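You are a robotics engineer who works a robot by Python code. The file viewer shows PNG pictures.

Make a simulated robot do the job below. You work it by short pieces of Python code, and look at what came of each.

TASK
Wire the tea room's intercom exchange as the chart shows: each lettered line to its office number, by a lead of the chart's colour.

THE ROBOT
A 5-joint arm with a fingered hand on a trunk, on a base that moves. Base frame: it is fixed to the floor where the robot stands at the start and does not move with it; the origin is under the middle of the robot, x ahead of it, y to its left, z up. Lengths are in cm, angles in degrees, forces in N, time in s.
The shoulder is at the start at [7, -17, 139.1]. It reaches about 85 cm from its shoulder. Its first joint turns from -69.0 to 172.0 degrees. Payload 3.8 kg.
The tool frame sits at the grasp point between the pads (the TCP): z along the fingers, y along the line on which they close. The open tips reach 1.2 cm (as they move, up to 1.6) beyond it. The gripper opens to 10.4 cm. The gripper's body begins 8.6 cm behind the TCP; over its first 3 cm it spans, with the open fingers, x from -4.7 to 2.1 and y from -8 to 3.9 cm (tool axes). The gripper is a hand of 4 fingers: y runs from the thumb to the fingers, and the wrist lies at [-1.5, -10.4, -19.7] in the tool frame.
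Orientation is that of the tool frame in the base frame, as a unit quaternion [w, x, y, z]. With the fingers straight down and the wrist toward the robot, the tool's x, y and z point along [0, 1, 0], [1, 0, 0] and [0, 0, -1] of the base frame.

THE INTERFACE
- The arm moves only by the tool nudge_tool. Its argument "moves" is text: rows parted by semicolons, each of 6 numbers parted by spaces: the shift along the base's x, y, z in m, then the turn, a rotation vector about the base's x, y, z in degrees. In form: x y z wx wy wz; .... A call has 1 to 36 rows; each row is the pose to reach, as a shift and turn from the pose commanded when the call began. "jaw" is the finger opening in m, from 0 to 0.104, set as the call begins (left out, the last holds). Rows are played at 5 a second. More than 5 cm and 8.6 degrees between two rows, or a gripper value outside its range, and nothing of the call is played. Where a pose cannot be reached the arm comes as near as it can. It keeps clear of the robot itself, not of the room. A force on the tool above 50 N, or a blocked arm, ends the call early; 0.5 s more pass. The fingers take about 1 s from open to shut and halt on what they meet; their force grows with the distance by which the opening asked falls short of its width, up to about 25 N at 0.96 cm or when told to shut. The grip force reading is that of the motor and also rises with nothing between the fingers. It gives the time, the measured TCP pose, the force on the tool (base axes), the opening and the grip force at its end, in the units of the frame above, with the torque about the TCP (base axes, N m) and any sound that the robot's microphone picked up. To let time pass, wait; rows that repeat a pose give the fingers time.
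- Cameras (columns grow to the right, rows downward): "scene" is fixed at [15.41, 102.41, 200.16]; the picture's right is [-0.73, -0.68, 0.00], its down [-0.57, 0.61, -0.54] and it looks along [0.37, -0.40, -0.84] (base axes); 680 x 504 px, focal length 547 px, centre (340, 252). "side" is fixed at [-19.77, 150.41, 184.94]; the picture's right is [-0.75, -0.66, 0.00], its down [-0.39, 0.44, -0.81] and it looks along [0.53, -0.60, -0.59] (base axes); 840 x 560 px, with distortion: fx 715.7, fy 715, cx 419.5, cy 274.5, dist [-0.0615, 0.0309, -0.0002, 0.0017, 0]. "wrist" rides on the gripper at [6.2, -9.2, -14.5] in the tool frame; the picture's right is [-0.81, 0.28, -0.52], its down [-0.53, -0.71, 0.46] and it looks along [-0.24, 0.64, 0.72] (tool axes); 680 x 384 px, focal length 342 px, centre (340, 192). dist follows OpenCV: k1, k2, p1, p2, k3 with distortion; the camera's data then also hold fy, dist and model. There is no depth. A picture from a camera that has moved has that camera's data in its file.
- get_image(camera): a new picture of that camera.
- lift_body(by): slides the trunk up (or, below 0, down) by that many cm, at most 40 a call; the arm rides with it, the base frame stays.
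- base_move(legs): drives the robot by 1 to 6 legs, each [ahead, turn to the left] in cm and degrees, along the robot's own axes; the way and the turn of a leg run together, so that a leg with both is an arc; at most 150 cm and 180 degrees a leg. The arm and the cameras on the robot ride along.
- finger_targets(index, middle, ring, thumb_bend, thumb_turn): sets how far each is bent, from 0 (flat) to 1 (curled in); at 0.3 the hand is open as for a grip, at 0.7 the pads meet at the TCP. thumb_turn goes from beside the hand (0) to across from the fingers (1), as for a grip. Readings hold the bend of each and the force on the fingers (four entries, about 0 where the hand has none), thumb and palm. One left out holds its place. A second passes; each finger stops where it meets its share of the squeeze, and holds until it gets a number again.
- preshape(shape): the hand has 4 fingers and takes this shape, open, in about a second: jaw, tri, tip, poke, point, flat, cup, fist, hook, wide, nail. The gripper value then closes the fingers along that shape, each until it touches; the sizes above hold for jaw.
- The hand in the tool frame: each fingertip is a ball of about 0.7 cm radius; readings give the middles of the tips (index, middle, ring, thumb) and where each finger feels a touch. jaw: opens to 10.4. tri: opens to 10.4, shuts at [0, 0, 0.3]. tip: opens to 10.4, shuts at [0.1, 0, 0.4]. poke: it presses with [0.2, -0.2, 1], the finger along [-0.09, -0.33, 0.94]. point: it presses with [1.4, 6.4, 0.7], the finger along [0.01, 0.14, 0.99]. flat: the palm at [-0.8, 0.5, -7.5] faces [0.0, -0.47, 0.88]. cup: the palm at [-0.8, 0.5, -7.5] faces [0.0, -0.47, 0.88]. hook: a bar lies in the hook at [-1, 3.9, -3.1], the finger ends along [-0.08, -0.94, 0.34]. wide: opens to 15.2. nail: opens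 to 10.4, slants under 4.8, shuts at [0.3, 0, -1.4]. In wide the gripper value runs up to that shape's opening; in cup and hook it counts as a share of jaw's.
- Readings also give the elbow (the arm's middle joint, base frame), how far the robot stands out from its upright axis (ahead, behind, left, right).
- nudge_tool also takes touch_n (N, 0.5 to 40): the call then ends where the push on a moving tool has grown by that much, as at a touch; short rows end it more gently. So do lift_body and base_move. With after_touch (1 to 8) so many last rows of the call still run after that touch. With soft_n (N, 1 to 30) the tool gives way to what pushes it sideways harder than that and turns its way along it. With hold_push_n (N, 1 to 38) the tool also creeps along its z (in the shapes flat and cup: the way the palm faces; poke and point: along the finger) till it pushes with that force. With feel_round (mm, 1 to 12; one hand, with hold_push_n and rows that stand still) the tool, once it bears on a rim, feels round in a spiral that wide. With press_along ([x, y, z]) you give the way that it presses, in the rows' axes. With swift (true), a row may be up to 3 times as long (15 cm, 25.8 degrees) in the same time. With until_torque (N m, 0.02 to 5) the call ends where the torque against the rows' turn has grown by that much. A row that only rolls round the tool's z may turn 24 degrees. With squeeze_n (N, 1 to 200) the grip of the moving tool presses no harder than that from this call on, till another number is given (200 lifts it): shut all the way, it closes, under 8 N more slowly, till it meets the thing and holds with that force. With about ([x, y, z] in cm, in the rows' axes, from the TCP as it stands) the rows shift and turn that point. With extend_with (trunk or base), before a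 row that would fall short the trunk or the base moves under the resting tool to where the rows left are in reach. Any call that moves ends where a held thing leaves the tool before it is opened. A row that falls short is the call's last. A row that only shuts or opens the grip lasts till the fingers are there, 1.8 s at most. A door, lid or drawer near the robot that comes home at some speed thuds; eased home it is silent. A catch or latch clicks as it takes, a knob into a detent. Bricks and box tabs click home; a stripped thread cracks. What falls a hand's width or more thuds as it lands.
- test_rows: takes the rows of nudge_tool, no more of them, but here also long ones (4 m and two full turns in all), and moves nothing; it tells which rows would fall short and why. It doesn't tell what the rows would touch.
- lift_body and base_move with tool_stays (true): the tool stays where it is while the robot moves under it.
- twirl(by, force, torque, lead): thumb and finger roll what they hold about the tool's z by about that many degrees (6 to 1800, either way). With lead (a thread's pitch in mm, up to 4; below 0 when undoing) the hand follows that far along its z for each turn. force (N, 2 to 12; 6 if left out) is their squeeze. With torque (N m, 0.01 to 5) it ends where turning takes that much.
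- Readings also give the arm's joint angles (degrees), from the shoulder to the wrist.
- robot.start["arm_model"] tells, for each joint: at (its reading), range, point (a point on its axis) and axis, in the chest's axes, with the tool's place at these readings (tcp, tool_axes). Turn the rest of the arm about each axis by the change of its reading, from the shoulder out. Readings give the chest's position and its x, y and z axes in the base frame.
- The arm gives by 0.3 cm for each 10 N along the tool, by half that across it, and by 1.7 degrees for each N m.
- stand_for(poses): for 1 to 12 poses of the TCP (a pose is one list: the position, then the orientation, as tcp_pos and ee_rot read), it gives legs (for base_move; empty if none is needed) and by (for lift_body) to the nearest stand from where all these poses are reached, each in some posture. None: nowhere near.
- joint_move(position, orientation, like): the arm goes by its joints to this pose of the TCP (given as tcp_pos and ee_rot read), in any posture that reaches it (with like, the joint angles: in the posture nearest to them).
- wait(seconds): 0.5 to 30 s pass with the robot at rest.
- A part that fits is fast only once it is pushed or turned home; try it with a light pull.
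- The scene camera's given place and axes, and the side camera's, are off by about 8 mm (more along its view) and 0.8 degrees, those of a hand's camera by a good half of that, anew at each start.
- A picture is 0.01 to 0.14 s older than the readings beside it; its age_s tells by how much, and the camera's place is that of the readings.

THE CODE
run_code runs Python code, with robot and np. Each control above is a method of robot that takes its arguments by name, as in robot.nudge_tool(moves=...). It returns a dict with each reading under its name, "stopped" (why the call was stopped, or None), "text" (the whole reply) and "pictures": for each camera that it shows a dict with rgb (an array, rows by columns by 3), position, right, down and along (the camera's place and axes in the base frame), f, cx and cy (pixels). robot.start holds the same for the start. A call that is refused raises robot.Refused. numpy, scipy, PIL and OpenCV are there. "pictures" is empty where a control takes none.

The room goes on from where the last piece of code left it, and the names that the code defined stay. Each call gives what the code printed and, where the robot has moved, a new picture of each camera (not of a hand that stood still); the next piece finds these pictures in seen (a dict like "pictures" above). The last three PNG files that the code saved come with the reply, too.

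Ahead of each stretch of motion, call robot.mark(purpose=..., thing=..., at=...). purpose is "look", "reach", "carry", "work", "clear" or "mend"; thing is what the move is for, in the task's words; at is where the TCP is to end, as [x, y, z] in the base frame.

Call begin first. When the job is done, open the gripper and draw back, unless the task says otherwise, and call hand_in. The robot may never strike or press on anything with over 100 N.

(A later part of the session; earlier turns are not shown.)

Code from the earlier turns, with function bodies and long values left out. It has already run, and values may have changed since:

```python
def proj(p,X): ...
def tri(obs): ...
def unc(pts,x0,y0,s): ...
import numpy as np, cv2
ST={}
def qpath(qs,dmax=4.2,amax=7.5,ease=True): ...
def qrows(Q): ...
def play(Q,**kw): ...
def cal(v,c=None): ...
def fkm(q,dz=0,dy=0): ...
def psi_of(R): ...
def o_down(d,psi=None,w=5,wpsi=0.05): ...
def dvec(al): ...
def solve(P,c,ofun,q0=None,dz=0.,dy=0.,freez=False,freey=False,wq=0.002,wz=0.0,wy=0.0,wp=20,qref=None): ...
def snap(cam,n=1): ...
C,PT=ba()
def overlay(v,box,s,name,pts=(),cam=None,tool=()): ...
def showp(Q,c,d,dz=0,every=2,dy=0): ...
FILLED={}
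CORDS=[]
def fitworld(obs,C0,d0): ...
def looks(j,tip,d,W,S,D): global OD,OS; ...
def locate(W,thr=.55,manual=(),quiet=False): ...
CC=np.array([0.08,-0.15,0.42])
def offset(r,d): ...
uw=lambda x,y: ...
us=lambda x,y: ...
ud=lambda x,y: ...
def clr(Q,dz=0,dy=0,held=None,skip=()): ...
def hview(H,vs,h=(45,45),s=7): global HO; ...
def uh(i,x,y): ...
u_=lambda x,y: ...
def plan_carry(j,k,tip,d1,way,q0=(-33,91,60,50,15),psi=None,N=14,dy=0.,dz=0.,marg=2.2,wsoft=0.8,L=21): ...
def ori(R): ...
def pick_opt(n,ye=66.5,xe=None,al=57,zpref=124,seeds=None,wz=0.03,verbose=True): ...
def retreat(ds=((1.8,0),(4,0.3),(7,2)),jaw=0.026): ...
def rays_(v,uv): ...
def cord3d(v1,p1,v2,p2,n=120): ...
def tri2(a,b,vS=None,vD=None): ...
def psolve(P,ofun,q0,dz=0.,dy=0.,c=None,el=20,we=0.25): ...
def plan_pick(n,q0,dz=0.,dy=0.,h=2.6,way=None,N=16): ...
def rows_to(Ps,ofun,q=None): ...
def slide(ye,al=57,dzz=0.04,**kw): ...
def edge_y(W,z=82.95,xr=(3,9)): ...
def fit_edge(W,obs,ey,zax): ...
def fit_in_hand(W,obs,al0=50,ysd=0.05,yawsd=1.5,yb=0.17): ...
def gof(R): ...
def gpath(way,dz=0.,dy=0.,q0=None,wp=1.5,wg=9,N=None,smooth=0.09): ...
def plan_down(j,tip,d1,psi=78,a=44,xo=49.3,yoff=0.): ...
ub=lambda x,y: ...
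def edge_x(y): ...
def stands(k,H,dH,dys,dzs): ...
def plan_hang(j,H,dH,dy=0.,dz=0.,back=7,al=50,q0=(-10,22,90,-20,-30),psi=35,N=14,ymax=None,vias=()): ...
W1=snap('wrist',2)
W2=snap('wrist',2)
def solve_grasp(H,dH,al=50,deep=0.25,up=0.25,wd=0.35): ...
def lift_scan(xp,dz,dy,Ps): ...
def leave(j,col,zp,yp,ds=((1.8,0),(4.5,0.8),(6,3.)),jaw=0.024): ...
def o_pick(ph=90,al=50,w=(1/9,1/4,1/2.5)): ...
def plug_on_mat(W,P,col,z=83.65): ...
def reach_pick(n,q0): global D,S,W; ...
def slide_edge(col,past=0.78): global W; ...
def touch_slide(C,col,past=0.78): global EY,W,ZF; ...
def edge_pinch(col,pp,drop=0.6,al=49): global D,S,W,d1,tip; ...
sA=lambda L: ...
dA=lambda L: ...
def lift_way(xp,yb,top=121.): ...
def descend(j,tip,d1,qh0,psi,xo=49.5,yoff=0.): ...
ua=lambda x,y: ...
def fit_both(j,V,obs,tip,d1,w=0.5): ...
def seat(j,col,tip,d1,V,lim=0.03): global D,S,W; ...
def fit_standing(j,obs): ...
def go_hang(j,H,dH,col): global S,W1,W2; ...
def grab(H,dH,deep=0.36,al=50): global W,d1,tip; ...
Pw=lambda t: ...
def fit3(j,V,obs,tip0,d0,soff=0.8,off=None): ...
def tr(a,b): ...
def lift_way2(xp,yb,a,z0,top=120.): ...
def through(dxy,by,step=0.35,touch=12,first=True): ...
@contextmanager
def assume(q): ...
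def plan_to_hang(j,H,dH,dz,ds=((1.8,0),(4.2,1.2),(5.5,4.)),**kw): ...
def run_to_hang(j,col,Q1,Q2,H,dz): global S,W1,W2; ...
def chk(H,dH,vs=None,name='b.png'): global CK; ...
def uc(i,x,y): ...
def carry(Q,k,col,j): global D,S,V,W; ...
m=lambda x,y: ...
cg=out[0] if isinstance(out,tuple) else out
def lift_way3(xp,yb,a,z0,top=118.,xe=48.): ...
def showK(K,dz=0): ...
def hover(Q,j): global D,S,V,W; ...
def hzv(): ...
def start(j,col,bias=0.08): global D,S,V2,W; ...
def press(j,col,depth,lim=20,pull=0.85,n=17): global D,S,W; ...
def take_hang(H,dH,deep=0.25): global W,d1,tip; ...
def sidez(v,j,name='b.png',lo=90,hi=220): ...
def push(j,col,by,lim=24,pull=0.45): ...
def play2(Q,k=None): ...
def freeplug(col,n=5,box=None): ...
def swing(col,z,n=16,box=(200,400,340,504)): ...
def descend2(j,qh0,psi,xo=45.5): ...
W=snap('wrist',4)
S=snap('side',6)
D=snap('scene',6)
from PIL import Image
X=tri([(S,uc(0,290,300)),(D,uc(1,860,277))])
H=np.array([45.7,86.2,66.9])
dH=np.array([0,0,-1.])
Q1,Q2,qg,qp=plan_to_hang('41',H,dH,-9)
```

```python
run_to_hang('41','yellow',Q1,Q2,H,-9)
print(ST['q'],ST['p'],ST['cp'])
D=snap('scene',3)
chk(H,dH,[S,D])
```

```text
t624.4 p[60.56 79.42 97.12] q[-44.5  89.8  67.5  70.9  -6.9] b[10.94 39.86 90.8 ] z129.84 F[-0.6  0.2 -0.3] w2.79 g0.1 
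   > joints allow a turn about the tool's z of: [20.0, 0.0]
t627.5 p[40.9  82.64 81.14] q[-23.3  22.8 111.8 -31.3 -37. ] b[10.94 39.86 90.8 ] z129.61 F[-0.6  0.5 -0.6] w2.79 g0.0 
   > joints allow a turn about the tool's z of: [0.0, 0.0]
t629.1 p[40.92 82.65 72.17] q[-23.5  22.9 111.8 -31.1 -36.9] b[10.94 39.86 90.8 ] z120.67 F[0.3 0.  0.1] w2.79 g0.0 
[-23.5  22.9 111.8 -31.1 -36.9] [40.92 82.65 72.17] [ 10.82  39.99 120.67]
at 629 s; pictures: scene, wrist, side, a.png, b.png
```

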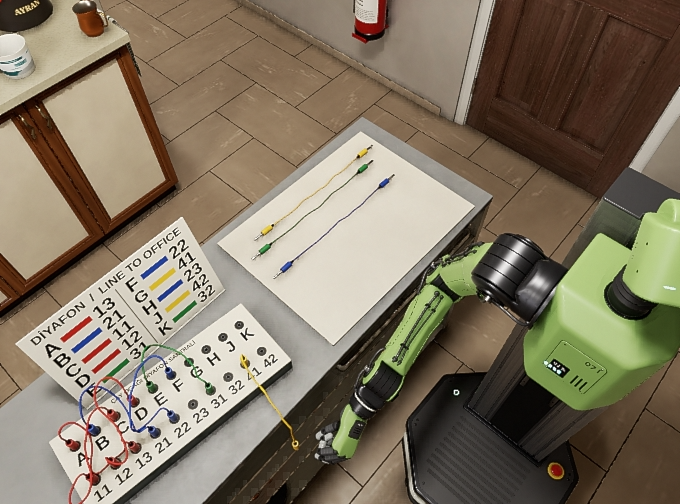

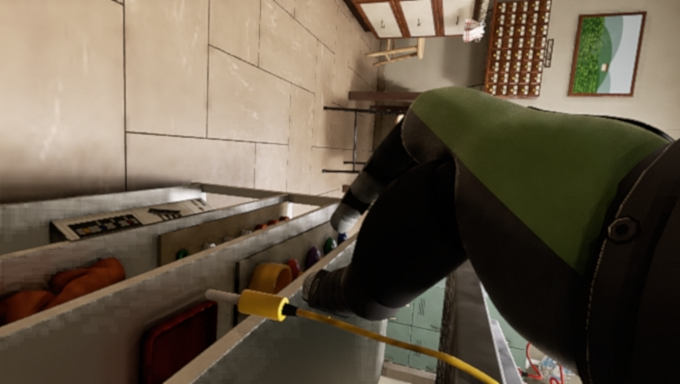

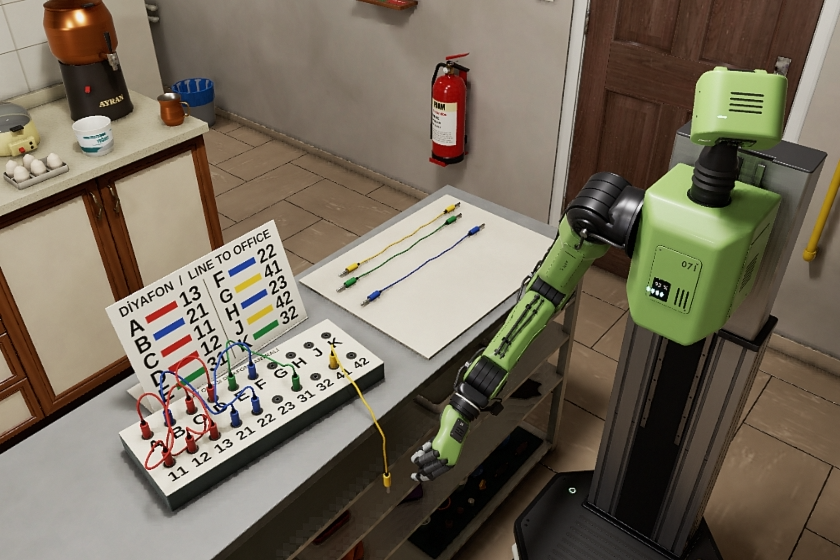

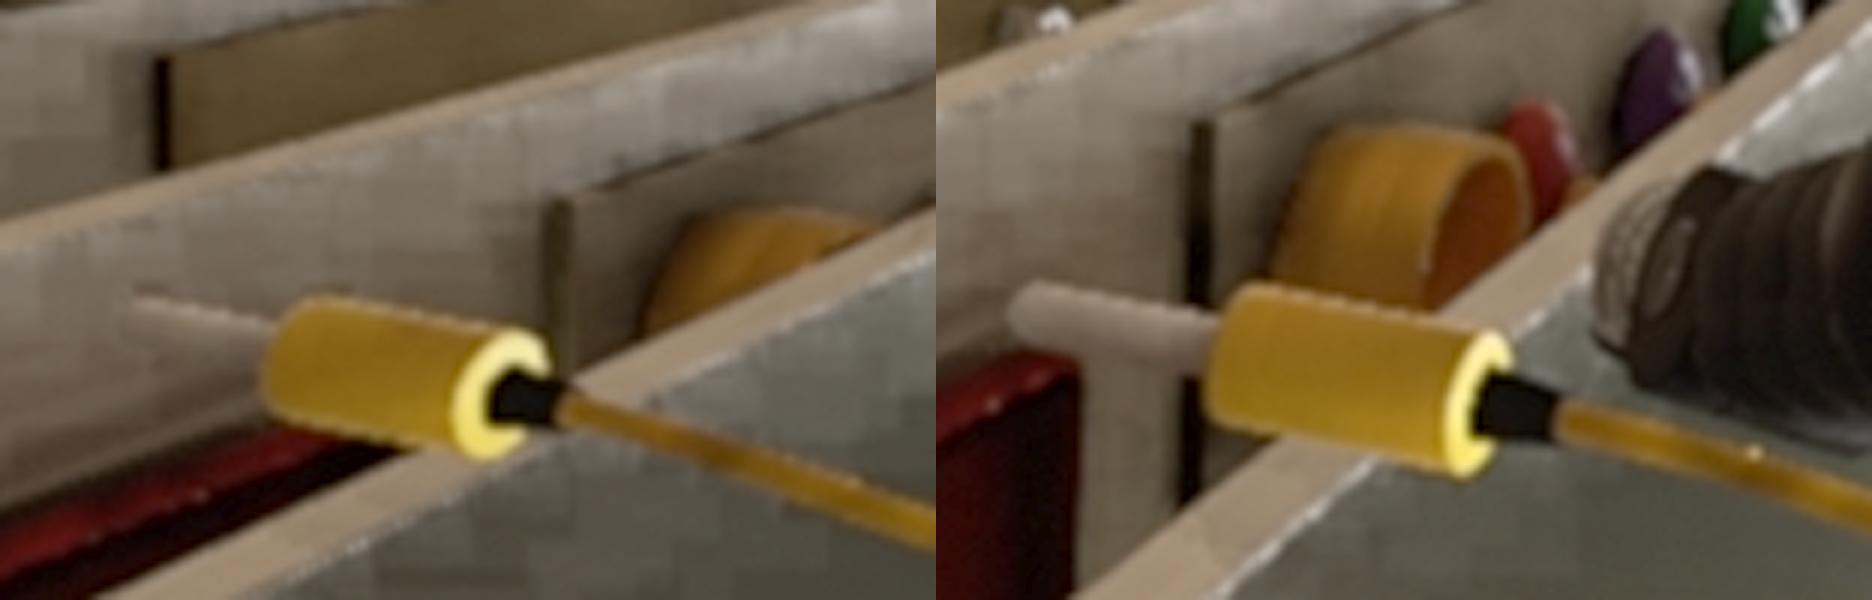

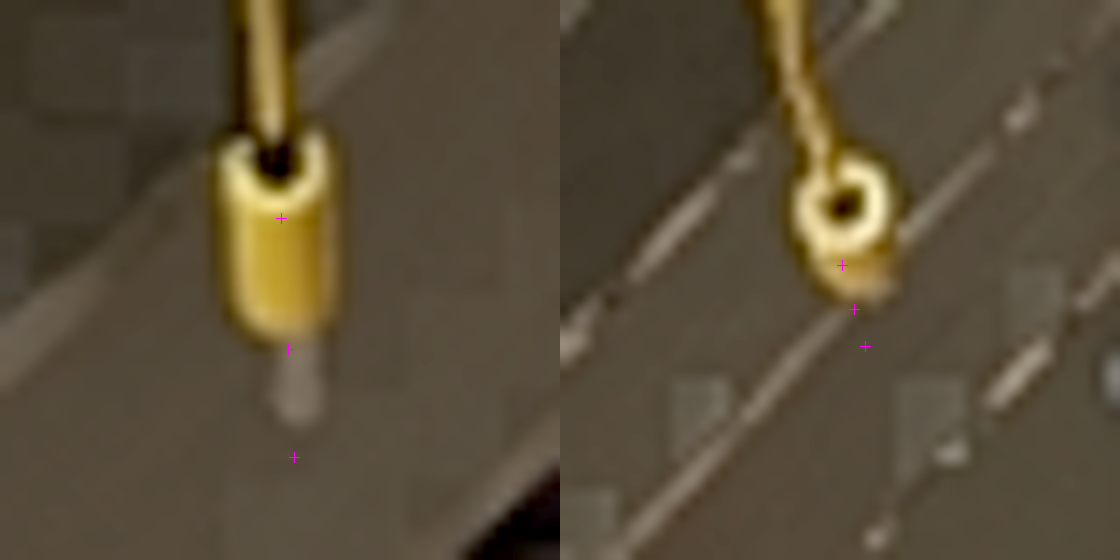

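```python
obsH=[(W1,0.3,uh(0,150,318),1.0),(W1,2.85,uh(0,298,358),0.8),(W1,5.85,uh(0,502,396),0.5),
      (W2,0.3,uh(1,1040,315),0.5),(W2,2.85,uh(1,1236,354),0.8),(W2,5.85,uh(1,1480,403),0.5)]
obsS=[(S,5.85,uc(0,277,165),1.2),(S,0.3,uc(0,298,405),1.2)]
out=fitworld(obsH,H,dH); print(out)
out2=fitworld(obsH+obsS,H,dH); print(out2)
```

```text
centre [46.19 85.16 66.79] dir [-0.01 -0.03 -1.  ] sd [0.05 0.1  0.07 0.01 0.01 0.3 ] res [-0.8 -0.2  1.3 -1.7  0.2 -1.7  0.1  0.4 -0.3  0.6 -0.5  1.7 -0.1  0.   0. ]
(array([46.19, 85.16, 66.79]), array([-0.01, -0.03, -1.  ]))
centre [46.24 85.25 66.72] dir [-0.01 -0.04 -1.  ] sd [0.05 0.08 0.06 0.01 0.01 0.3 ] res [-0.4 -0.   1.7 -1.6  0.7 -1.5  0.1  0.4 -0.4  0.6 -1.1  1.7  1.1  0.1  1.3 -0.3 -0.1  0.   0. ]
(array([46.24, 85.25, 66.72]), array([-0.01, -0.04, -1.  ]))
at 629 s; pictures: none, as the robot has not moved
```

```python
H,dH=out2
qg,qm=solve_grasp(H,dH,deep=0.18)
robot.mark(purpose='reach',thing='yellow lead, free plug',at=[float(v) for v in fkm(qg)[0]])
r=play(qpath([ST['q'],qm],dmax=1.6))
W3=snap('wrist',3)
hview(H,[W3],h=(110,60),s=6)
print(HO, [ (proj(cal(W3),(H+(4.35-s)*dH)[None])[0]-np.array(HO[0][:2])+0.5)*6 for s in (0.3,2.85,5.85)])
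```

```text
[-16.7  24.4  95.2 -22.7 -34.7] psi 37 0.163 [ 0.77 -0.01  0.64] {'table': (1.0, 0, 4)} [-19.5  24.7 101.5 -26.6 -34.1]
t630.4 p[44.56 84.14 68.94] q[-19.4  24.5 101.3 -26.3 -33.9] b[10.94 39.86 90.8 ] z120.67 F[ 0.  -0.3 -0.7] w2.79 g0.0 
   > joints allow a turn about the tool's z of: [0.0, 0.0]
[(193, 202, 6, 0)] [array([307.68, 306.64]), array([530.52, 344.95]), array([813.12, 393.54])]
at 630 s; pictures: scene, wrist, side, a.png
```

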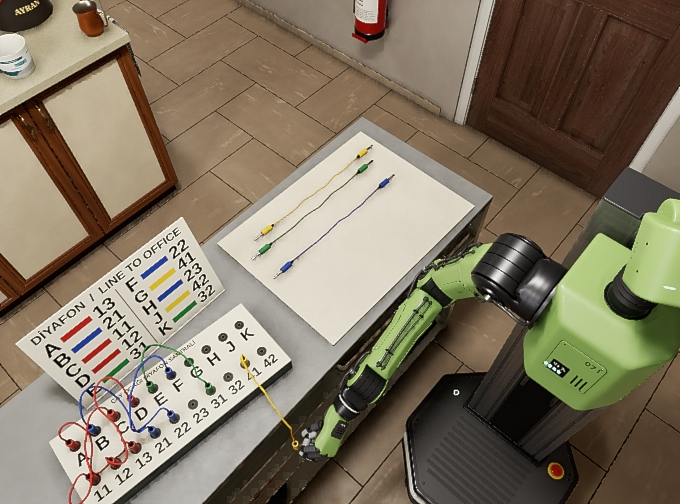

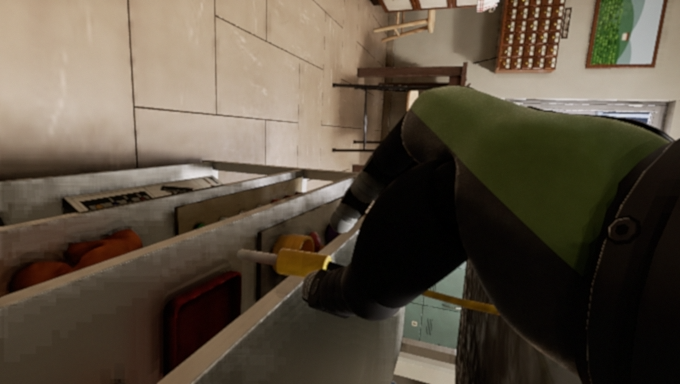

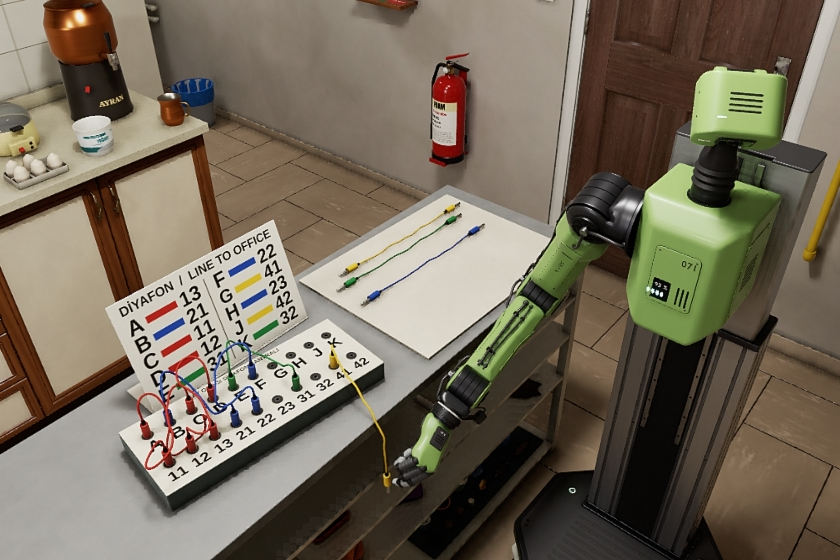

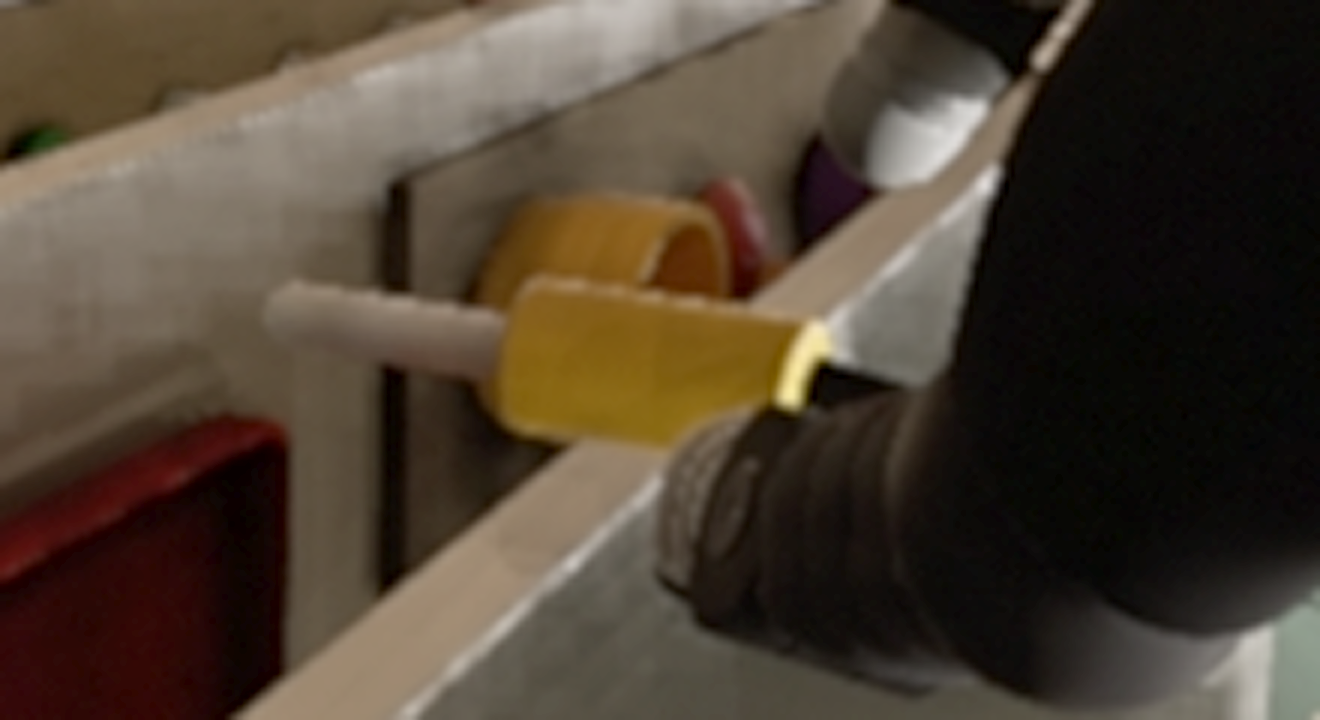

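```python
obs3=[(W3,0.3,uh(0,298,315),0.4),(W3,2.85,uh(0,522,356),0.6),(W3,5.85,uh(0,808,397),0.7)]
H,dH=fitworld(obsH+obsS+obs3,H,dH)
take_hang(H,dH,deep=0.18)
```

```text
centre [46.33 85.36 66.62] dir [-0.   -0.05 -1.  ] sd [0.04 0.07 0.04 0.01 0.01 0.3 ] res [-0.9  0.8  1.6 -0.8  1.2 -1.  -1.5  2.1 -1.2  1.3 -2.1  1.9  0.5  0.5  0.9 -0.2  1.5 -1.1  0.9 -2.  -0.2 -0.5 -0.1 -0.   0. ]
[-16.   24.1  95.1 -24.7 -35. ] psi 35 0.053 [ 0.77 -0.    0.64] {'table': (1.0, 0, 4)} [-18.6  24.3 101.4 -28.7 -34.5]
t631.4 p[46.34 85.32 67.08] q[-16.   24.3  95.2 -24.8 -34.8] b[10.94 39.86 90.8 ] z120.67 F[-0.1  0.1  0.2] w2.79 g0.0 
   > joints allow a turn about the tool's z of: [0.0, 0.0]
t633.2 p[46.33 85.28 67.09] q[-16.1  24.3  95.2 -24.8 -34.7] b[10.94 39.86 90.8 ] z120.67 F[-0.4  0.6  0.3] w1.01 g5.9 
   > mean force: [-0.06, 0.09, 0.01]
   > touch: [[0.1, 0.77, 0.43], -, -, [0.02, -0.69, 0.3]]
   > joints allow a turn about the tool's z of: [0.0, 0.0]
offset 0.06878497922556193 [[ 0.1   1.28  0.38]
 [-0.01 -1.3   0.25]]
at 633 s; pictures: scene, wrist, side, a.png
```

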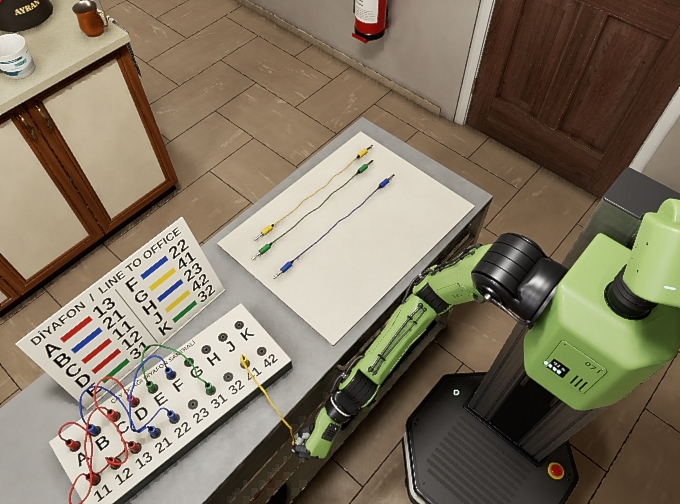

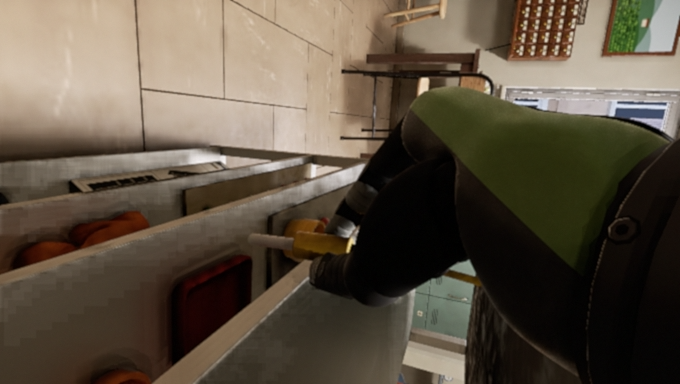

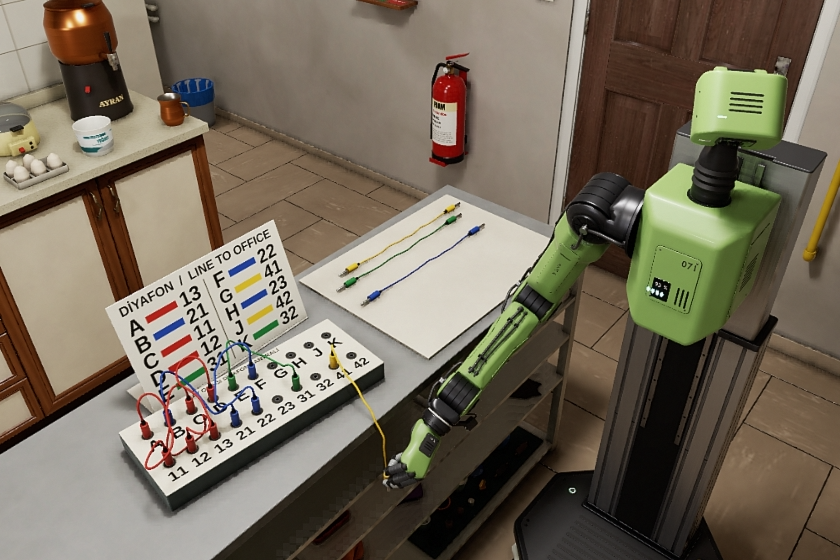

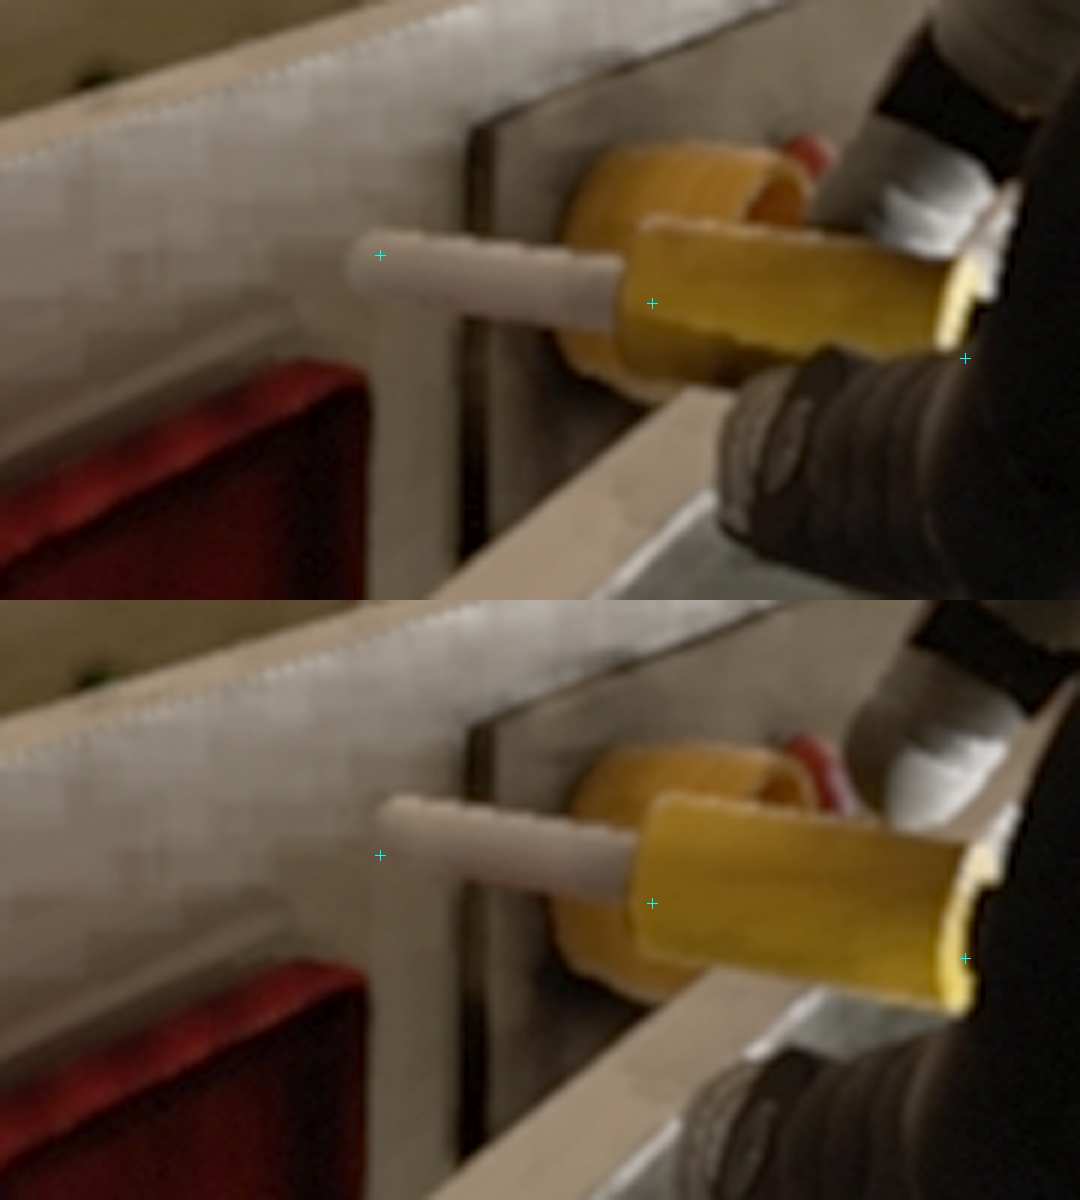

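```python
tip,d1=fit_in_hand(W,[(0.3,uw(385,262),0.5),(None,uw(590,290),0.4),(2.85,uw(640,299),0.8),(5.85,uw(962,338),2)],al0=50,yawsd=1.7)
print(tip,d1,ST['R']@d1)
S=snap('side',10);D=snap('scene',10)
print(np.round(cg[::max(1,len(cg)//24)],1))
P=np.r_[cg[::4],[PT[n] for n in 'GHJK']]
a=overlay(S,(215,325,345,405),7,None,pts=P); b=overlay(D,(125,320,255,400),7,None,pts=P)
Image.fromarray(np.hstack([a,b])).save('a.png')
```

```text
alpha 51.5 yaw -2.9 along 0.54 offset 0.09 y -0.02 ct [0.05 0.16 0.32] res [ 0.5 -0.2  0.2 -0.5 -0.4 -0.7  0.4 -0.3 -1.7]
[ 3.81 -0.1   3.43] [ 0.78 -0.05  0.62] [-0.   -0.1  -0.99]
[[ 63.   92.1  91.1]
 [ 63.2  92.2  92. ]
 [ 63.7  92.4  92.7]
 [ 64.8  92.7  92.6]
 [ 66.3  92.6  91.9]
 [ 67.8  92.2  91.1]
 [ 69.3  91.8  90.4]
 [ 70.6  91.4  90. ]
 [ 71.9  91.3  89.8]
 [ 73.1  91.3  89.8]
 [ 74.4  91.4  89.7]
 [ 75.4  91.6  89.7]
 [ 76.4  92.   89.9]
 [ 77.1  92.4  90.3]
 [ 77.7  93.   90.8]
 [ 78.1  93.6  91.5]
 [ 78.4  94.4  92.2]
 [ 78.4  95.4  93.1]
 [ 77.8  96.4  93.9]
 [ 76.6  97.3  94.9]
 [ 75.4  98.1  95.5]
 [ 74.9  98.6  94.9]
 [ 74.7  99.   94. ]
 [ 74.4  99.3  93.2]
 [ 74.   99.5  92.4]
 [ 73.6  99.8  91.7]
 [ 73.  100.   91. ]]
at 633 s; pictures: a.png
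```

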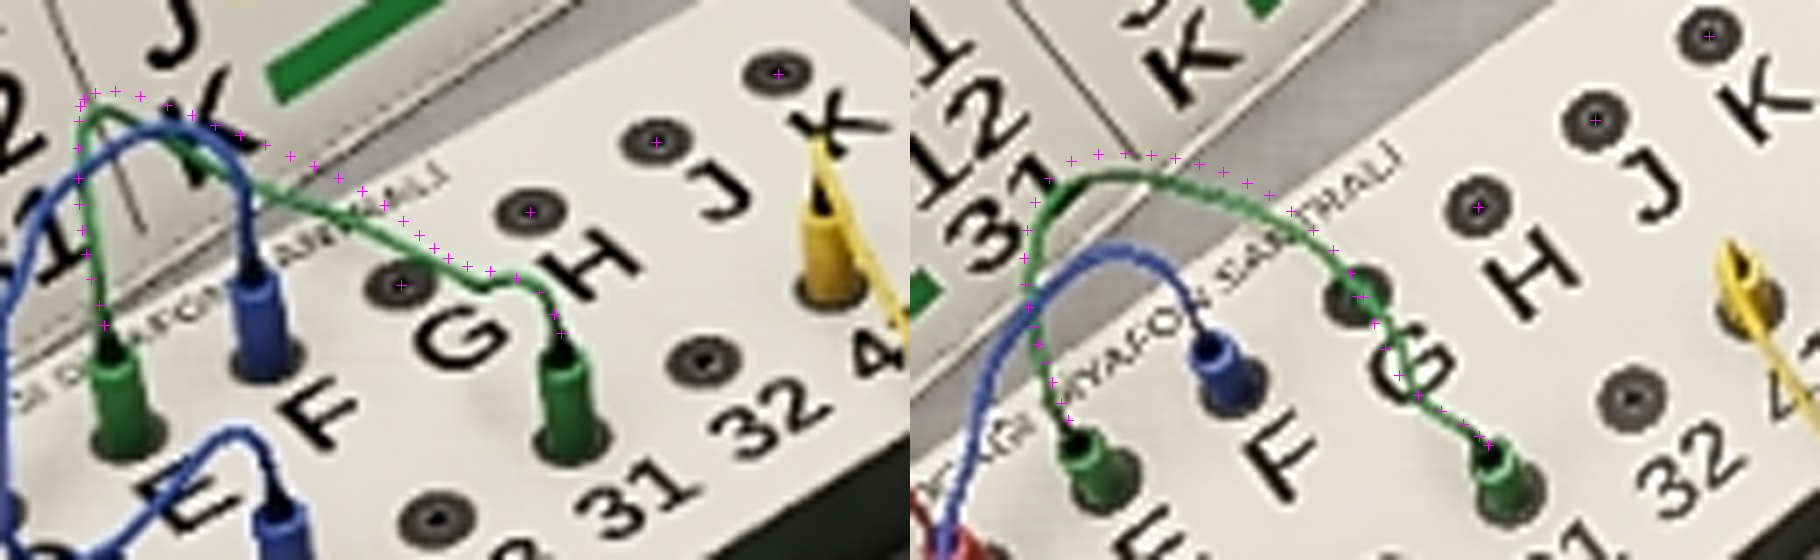

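```python
ps=[(560,340),(548,305),(525,283),(500,283),(482,288),(440,266),(400,246),(350,226),(300,204),(250,182),(200,160),(150,132),(110,110),(90,115),(82,150),(88,220),(96,280),(106,335)]
pd=[(1488,445),(1470,428),(1440,412),(1418,398),(1403,360),(1392,325),(1365,285),(1330,250),(1280,220),(1220,195),(1160,180),(1110,175),(1075,185),(1045,215),(1033,260),(1032,310),(1042,370),(1058,410),(1072,432)]
us_=unc(ps,215,325,7); ud_=unc([(x-910,y) for x,y in pd],125,320,7)
out=cord3d(S,us_,D,ud_)
cg2=out[0] if isinstance(out,tuple) else out
print(np.round(cg2[::max(1,len(cg2)//28)],1))
print([ (np.round(c[0],1).tolist(),np.round(c[-1],1).tolist(),len(c)) for c in CORDS])
```

```text
len 31.8
[[ 63.2  92.1  91. ]
 [ 63.2  92.2  91.6]
 [ 63.5  92.4  92.3]
 [ 64.2  92.6  92.5]
 [ 65.2  92.6  91.8]
 [ 66.5  92.4  90.9]
 [ 67.7  92.   90. ]
 [ 68.8  91.6  89.4]
 [ 69.9  91.3  88.9]
 [ 71.   91.2  88.6]
 [ 72.2  91.2  88.2]
 [ 73.2  91.3  88. ]
 [ 74.1  91.4  88. ]
 [ 74.9  91.7  88.1]
 [ 75.6  91.9  88.2]
 [ 76.3  92.2  88.5]
 [ 76.8  92.6  88.8]
 [ 77.3  93.   89.2]
 [ 77.7  93.4  89.6]
 [ 78.1  93.9  90.2]
 [ 78.2  94.4  91. ]
 [ 78.   95.1  92.1]
 [ 77.5  95.9  93.2]
 [ 77.   96.7  93.9]
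 [ 76.4  97.4  94.1]
 [ 75.7  98.   94.3]
 [ 74.9  98.5  94.5]
 [ 74.2  99.   94.5]
 [ 73.7  99.4  94.2]
 [ 73.3  99.7  93.8]
 [ 73.   99.9  93.1]
 [ 72.8 100.1  92.4]
 [ 72.7 100.2  91.6]
 [ 72.6 100.2  91. ]]
[([74.2, 118.3, 91.6], [65.1, 110.1, 91.8], 65), ([73.7, 113.7, 91.3], [64.4, 105.7, 91.8], 66), ([73.3, 109.3, 91.3], [65.7, 119.1, 91.3], 32), ([65.3, 114.6, 91.3], [72.8, 104.8, 91.3], 22), ([63.0, 92.1, 91.1], [72.8, 100.1, 90.9], 133)]
at 633 s; pictures: none, as the robot has not moved
```

```python
CORDS[-1]=cg2; cg=cg2
PT['Gs']=PT['G']+np.array([-0.2,-1.8,0])
Q,qh=plan_carry('41','Gs',tip,d1,[(44.3,84.4,78),(46,84.3,90),(52,85,100),(60,86.5,106),(68,88.5,106),(71.2,89.5,100)],q0=(-31,93,70,34,21))
showp(Q,CC,d1,every=3)
print(robot.test_rows(moves=qrows(Q))['text'][:200])
```

```text
hover [-29.8  90.   64.   45.8  16.9] psi 71 0.0 {'soft': (1.2, 0, 19)} home {'panel': (2.2, 0, 4), 'soft': (-0.1, 0, 0)}
24 {'table': (2.1, 2, 5), 'mat': (3.7, 5, 18), 'soft': (1.2, 21, 19)}
[-18  26  98 -24 -31] pinch [46.1 85.1 68.3] pin [-0.04 -0.06 -1.  ] g [ 0.74 -0.03  0.67] psi 38
[-28  42 111 -12  -5] pinch [44.  84.4 76.9] pin [-0.29  0.09 -0.95] g [ 0.65 -0.32  0.69] psi 62
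[-32  63 109  10  18] pinch [43.  85.3 83.5] pin [-0.48  0.01 -0.88] g [ 0.54 -0.47  0.7 ] psi 90
[-32  77  98  36  31] pinch [45.  85.5 88.3] pin [-0.54 -0.16 -0.83] g [ 0.46 -0.53  0.71] psi 112
[-28  88  84  62  39] pinch [49.2 85.2 95.3] pin [-0.51 -0.31 -0.8 ] g [ 0.42 -0.55  0.72] psi 127
[-23  95  70  78  42] pinch [ 55.8  85.9 102.6] pin [-0.43 -0.3  -0.85] g [ 0.48 -0.5   0.72] psi 126
[-23  97  57  77  38] pinch [ 64.9  87.8 105.5] pin [-0.32 -0.15 -0.94] g [ 0.61 -0.35  0.71] psi 105
[-27  93  59  58  24] pinch [70.8 89.5 98.7] pin [-0.11 -0.02 -0.99] g [ 0.74 -0.15  0.65] psi 80
[-30  90  64  46  17] pinch [71.5 89.5 93.8] pin [-0. -0. -1.] g [ 0.78 -0.05  0.62] psi 71
every row is in reach
fingertips at the last pose, as now bent (base frame): [[70.3, 90.0, 94.0], [70.5, 85.7, 98.2], [71.0, 85.9, 100.1], [72.7, 89.1, 94.0]]
at 633 s; pictures: scene, wrist, side
```

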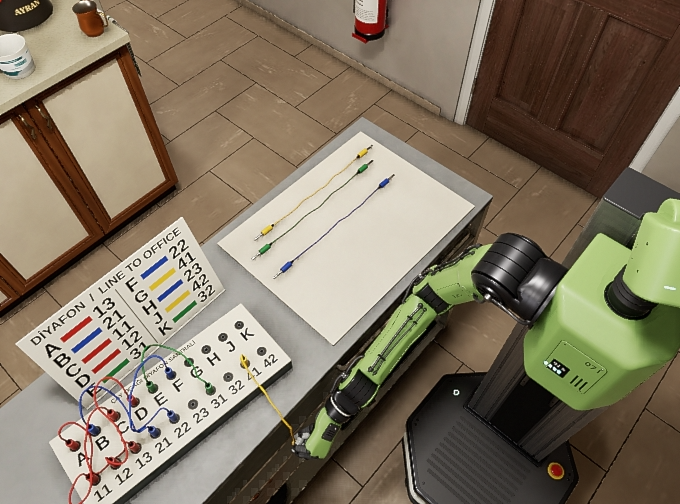

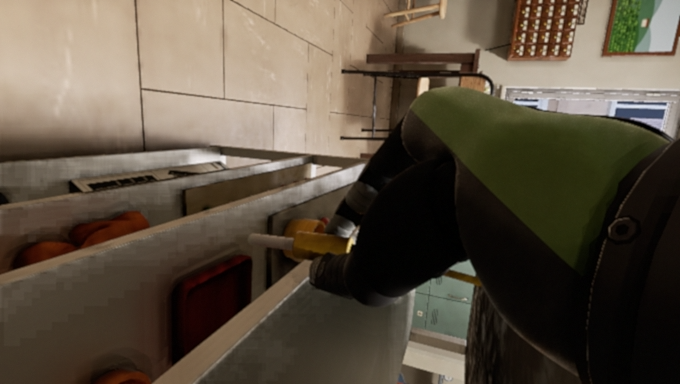

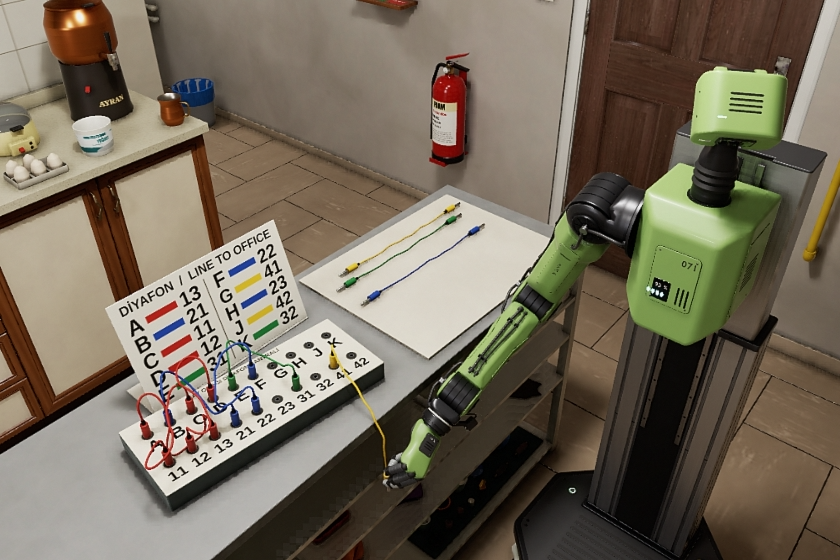

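```python
robot.mark(purpose='carry',thing='free plug of the yellow lead from 41, to line G',at=[float(x) for x in np.round(fkm(Q[-1])[0],1)])
r=play(Q); print('offset',offset(r,d1))
W=snap('wrist',4);S=snap('side',6);D=snap('scene',4)
V=locate(W); looks('G',tip,d1,V,S,D)
```

```text
t638.5 p[71.28 89.28 94.28] q[-29.7  90.   64.3  45.5  16.4] b[10.94 39.86 90.8 ] z120.70 F[0.7 0.4 0.7] w0.95 g5.8 
   > touch: [[0.06, 0.81, 0.39], -, -, [0.09, -0.74, 0.33]]
   > joints allow a turn about the tool's z of: [0.0, 0.0]
offset 0.09178113098669258
H 0.61 [-0.04 -0.43]; J 0.69 [-0.05 -0.35]; K 0.57 [-0.02 -0.3 ]; 32 0.57 [ 0.08 -0.45]; 
shift [ 0.1   0.21  0.15 -0.01  0.01 -0.06] res [ 0.3 -0.1 -0.4  0.6  0.2 -0.3  0.1 -0. ]
at 638 s; pictures: scene, wrist, side, a.png
```

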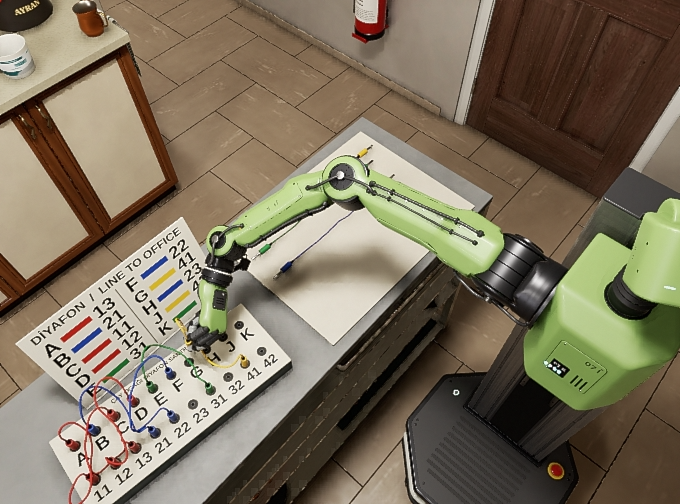

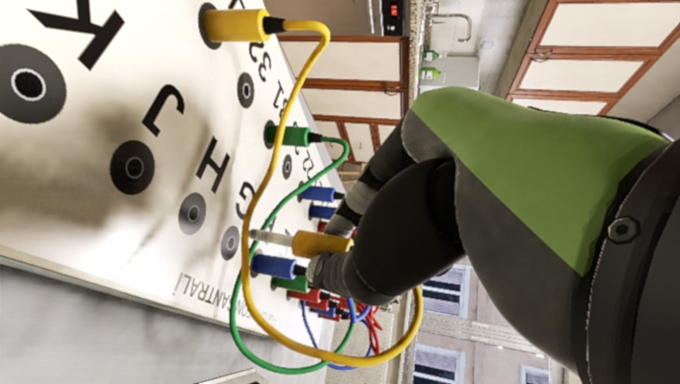

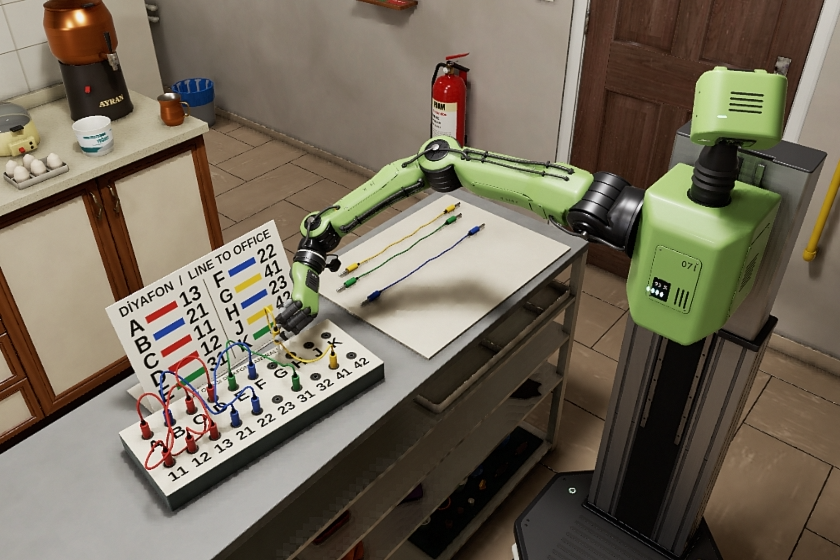

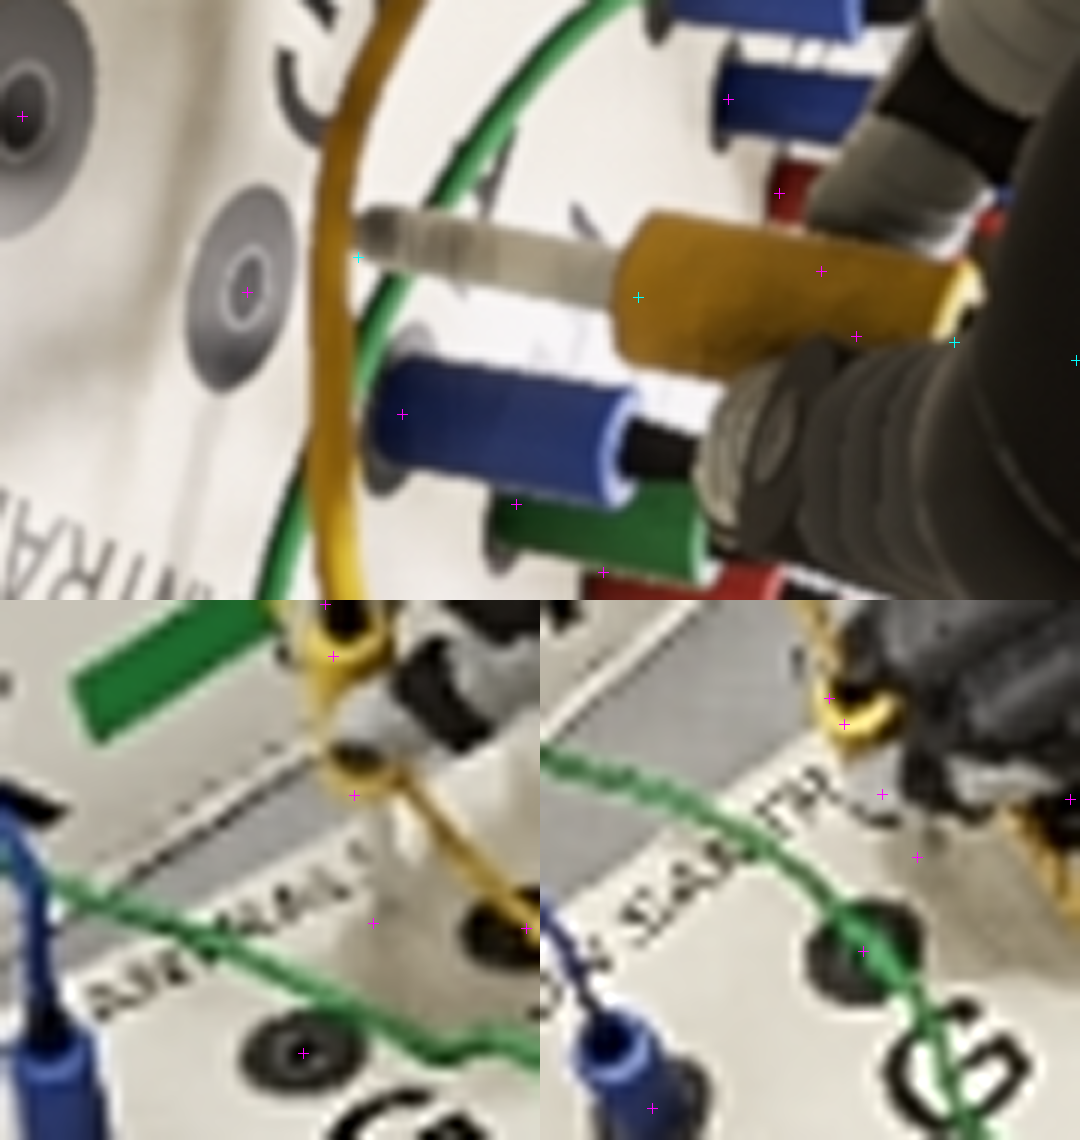

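```python
obs=[(V,0.3,uw(385,235),0.5),(V,None,uw(590,276),0.4),(V,2.85,uw(638,285),0.8),(V,5.85,uw(962,337),1.5),(S,5.85,us(345,632),0.6),(S,2.85,us(362,775),0.8)]
t3,d3=fit3('G',V,obs,tip,d1)
t2,d2=fit_both('G',V,obs,tip,d1)
print(t3,t2,d3,d2)
sidez(S,'Gs')
```

```text
alpha 53.0 yaw -0.9 pinch s=4.72 perp 0.18 side off [-0.17 -0.43] res [ 0.   0.5 -0.4  0.1 -0.2 -0.4  0.8 -0.4  0.4  0.8  0.1  0.1  0.9  0.  -0.2 -0.5]
world d [-0.03 -0.   -1.  ] tip rel jack [-0.4  -2.    2.04]
tip [ 3.98 -0.08  3.04] d [ 0.8  -0.03  0.6 ] alpha 53.5 yaw -1.6 len 4.25 off [ 0.15 -0.08 -0.21] res [ 0.1  0.7 -0.7  0.5 -0.3 -0.2  0.5 -0.4  1.6  0.8  0.8 -1.3  1.1 -0.1  0.2  0.1]
alpha 54.0 yaw -1.4 along 0.47 offset 0.06 y -0.01 ct [0.11 0.15 0.33] res [ 0.2  0.3 -0.5  0.  -0.2 -0.8  0.8 -0.2 -1. ]
[-0.03 -0.02 -1.  ] [-0.4  -1.99  2.04]
[-0.03 -0.03 -1.  ] [-0.45 -1.82  1.95]
[ 3.99 -0.08  3.03] [ 3.98 -0.03  3.12] [ 0.8  -0.02  0.6 ] [ 0.81 -0.03  0.59]
at 638 s; pictures: b.png
```

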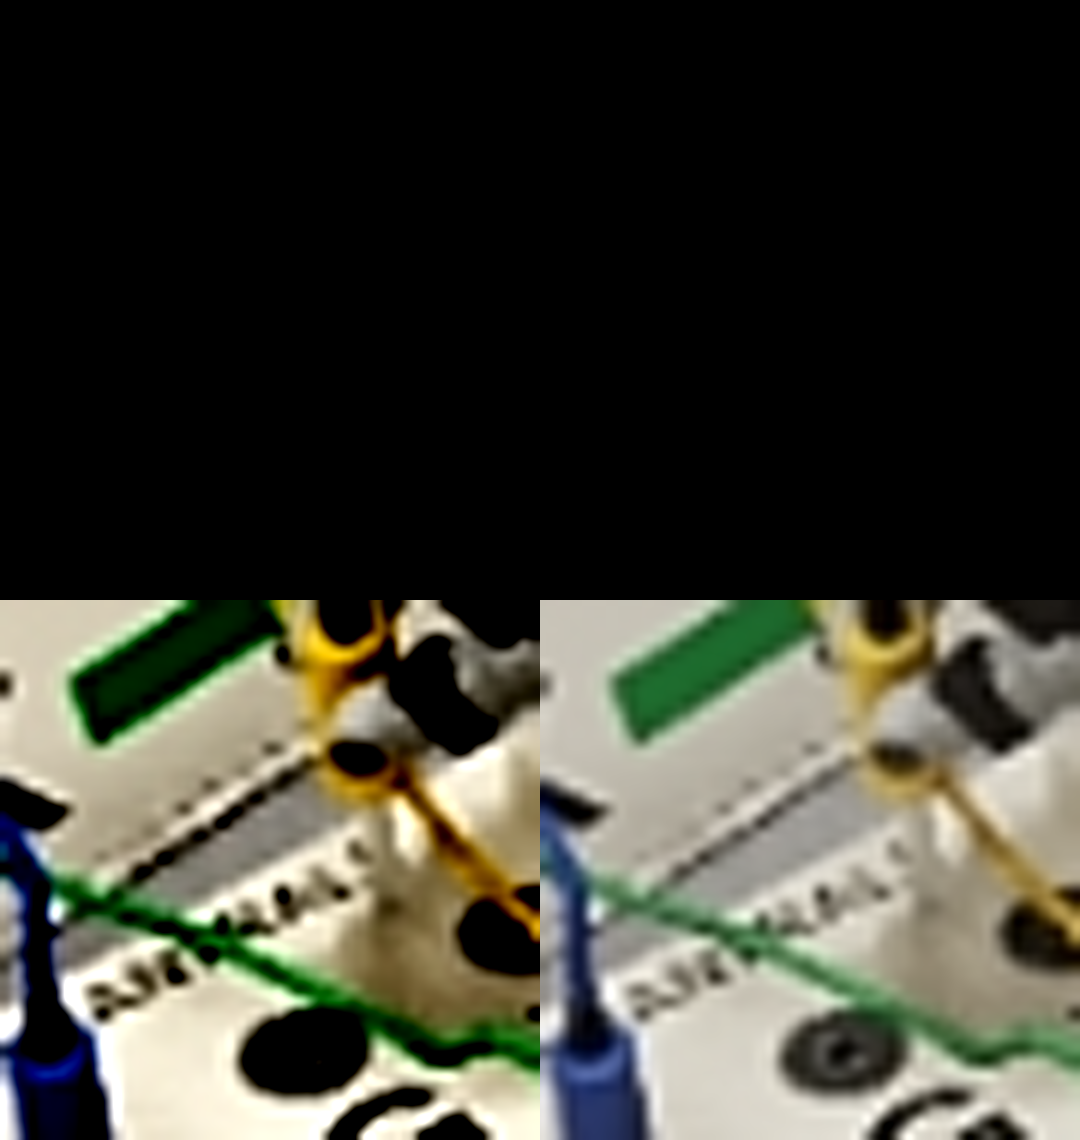

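```python
tip=(t3+t2)/2; d1=(d3+d2)/np.linalg.norm(d3+d2)
def sweep_path(j,way,shift):
    ps=psi_of(ST['R']); qs=[ST['q']]
    for w in way:
        q,_,_,c=solve(PT[j]-shift[:3]+np.array(w),tip,o_down(d1,None,2),q0=qs[-1],qref=qs[-1],wq=0.01); qs.append(q)
        print(w,np.round(q,1),'psi %.0f'%psi_of(fkm(q)[1]),round(c,3),clr([q],held=tip))
    return qs
qs=sweep_path('G',[(-0.3,-1.7,1.0),(-0.15,-1.0,0.55),(0.05,0.5,0.5),(0.25,2.2,0.5),(0.12,1.0,0.6),(0,0,0.9)],V['shift'])
Q=qpath(qs,dmax=0.9,amax=3,ease=False); print(len(Q))
robot.mark(purpose='work',thing='ease the green cord off jack G with the yellow plug',at=[float(v) for v in fkm(Q[-1])[0]])
r=play(Q,touch_n=4); print('offset',offset(r,d1))
W=snap('wrist',4);S=snap('side',6);D=snap('scene',4)
V=locate(W); looks('G',tip,d1,V,S,D)
```

```text
(-0.3, -1.7, 1.0) [-29.6  88.4  66.6  41.3  13.6] psi 68 0.002 {'soft': (1.3, 0, 19)}
(-0.15, -1.0, 0.55) [-29.1  87.8  69.2  35.1  15.1] psi 64 0.002 {'soft': (0.8, 0, 19)}
(0.05, 0.5, 0.5) [-28.   87.8  74.8  21.7  19.3] psi 56 0.011 {'soft': (0.6, 0, 19)}
(0.25, 2.2, 0.5) [-23.7  83.7  83.6   0.4  21. ] psi 43 27.693 {'F': (0.9, 0, 0), 'soft': (1.8, 0, 19)}
(0.12, 1.0, 0.6) [-28.2  89.1  89.5 -13.1  31.3] psi 33 0.018 {'F': (1.2, 0, 0), 'soft': (0.8, 0, 19)}
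(0, 0, 0.9) [-30.5  91.9  95.  -26.6  38.9] psi 24 0.014 {'soft': (0.1, 0, 19)}
17
t642.7 p[71.51 91.28 92.73] q[-30.8  92.1  94.5 -25.9  39.7] b[10.94 39.86 90.8 ] z120.67 F[ 0.6 -0.1 -0.2] w1.06 g5.2 
   > touch: [[0.08, 0.8, 0.44], -, -, [0.04, -0.65, 0.28]]
   > joints allow a turn about the tool's z of: [0.0, 0.0]
offset 0.031633704324553535
G 0.55 [-0.27 -0.15]; H 0.61 [-0.26 -0.08]; J 0.66 [-0.26  0.02]; 
shift [ 0.08 -0.12  0.17 -0.01 -0.01  0.04] res [ 0.1  0.1  0.3 -0.2 -0.2  0.2]
at 643 s; pictures: scene, wrist, side, a.png
```

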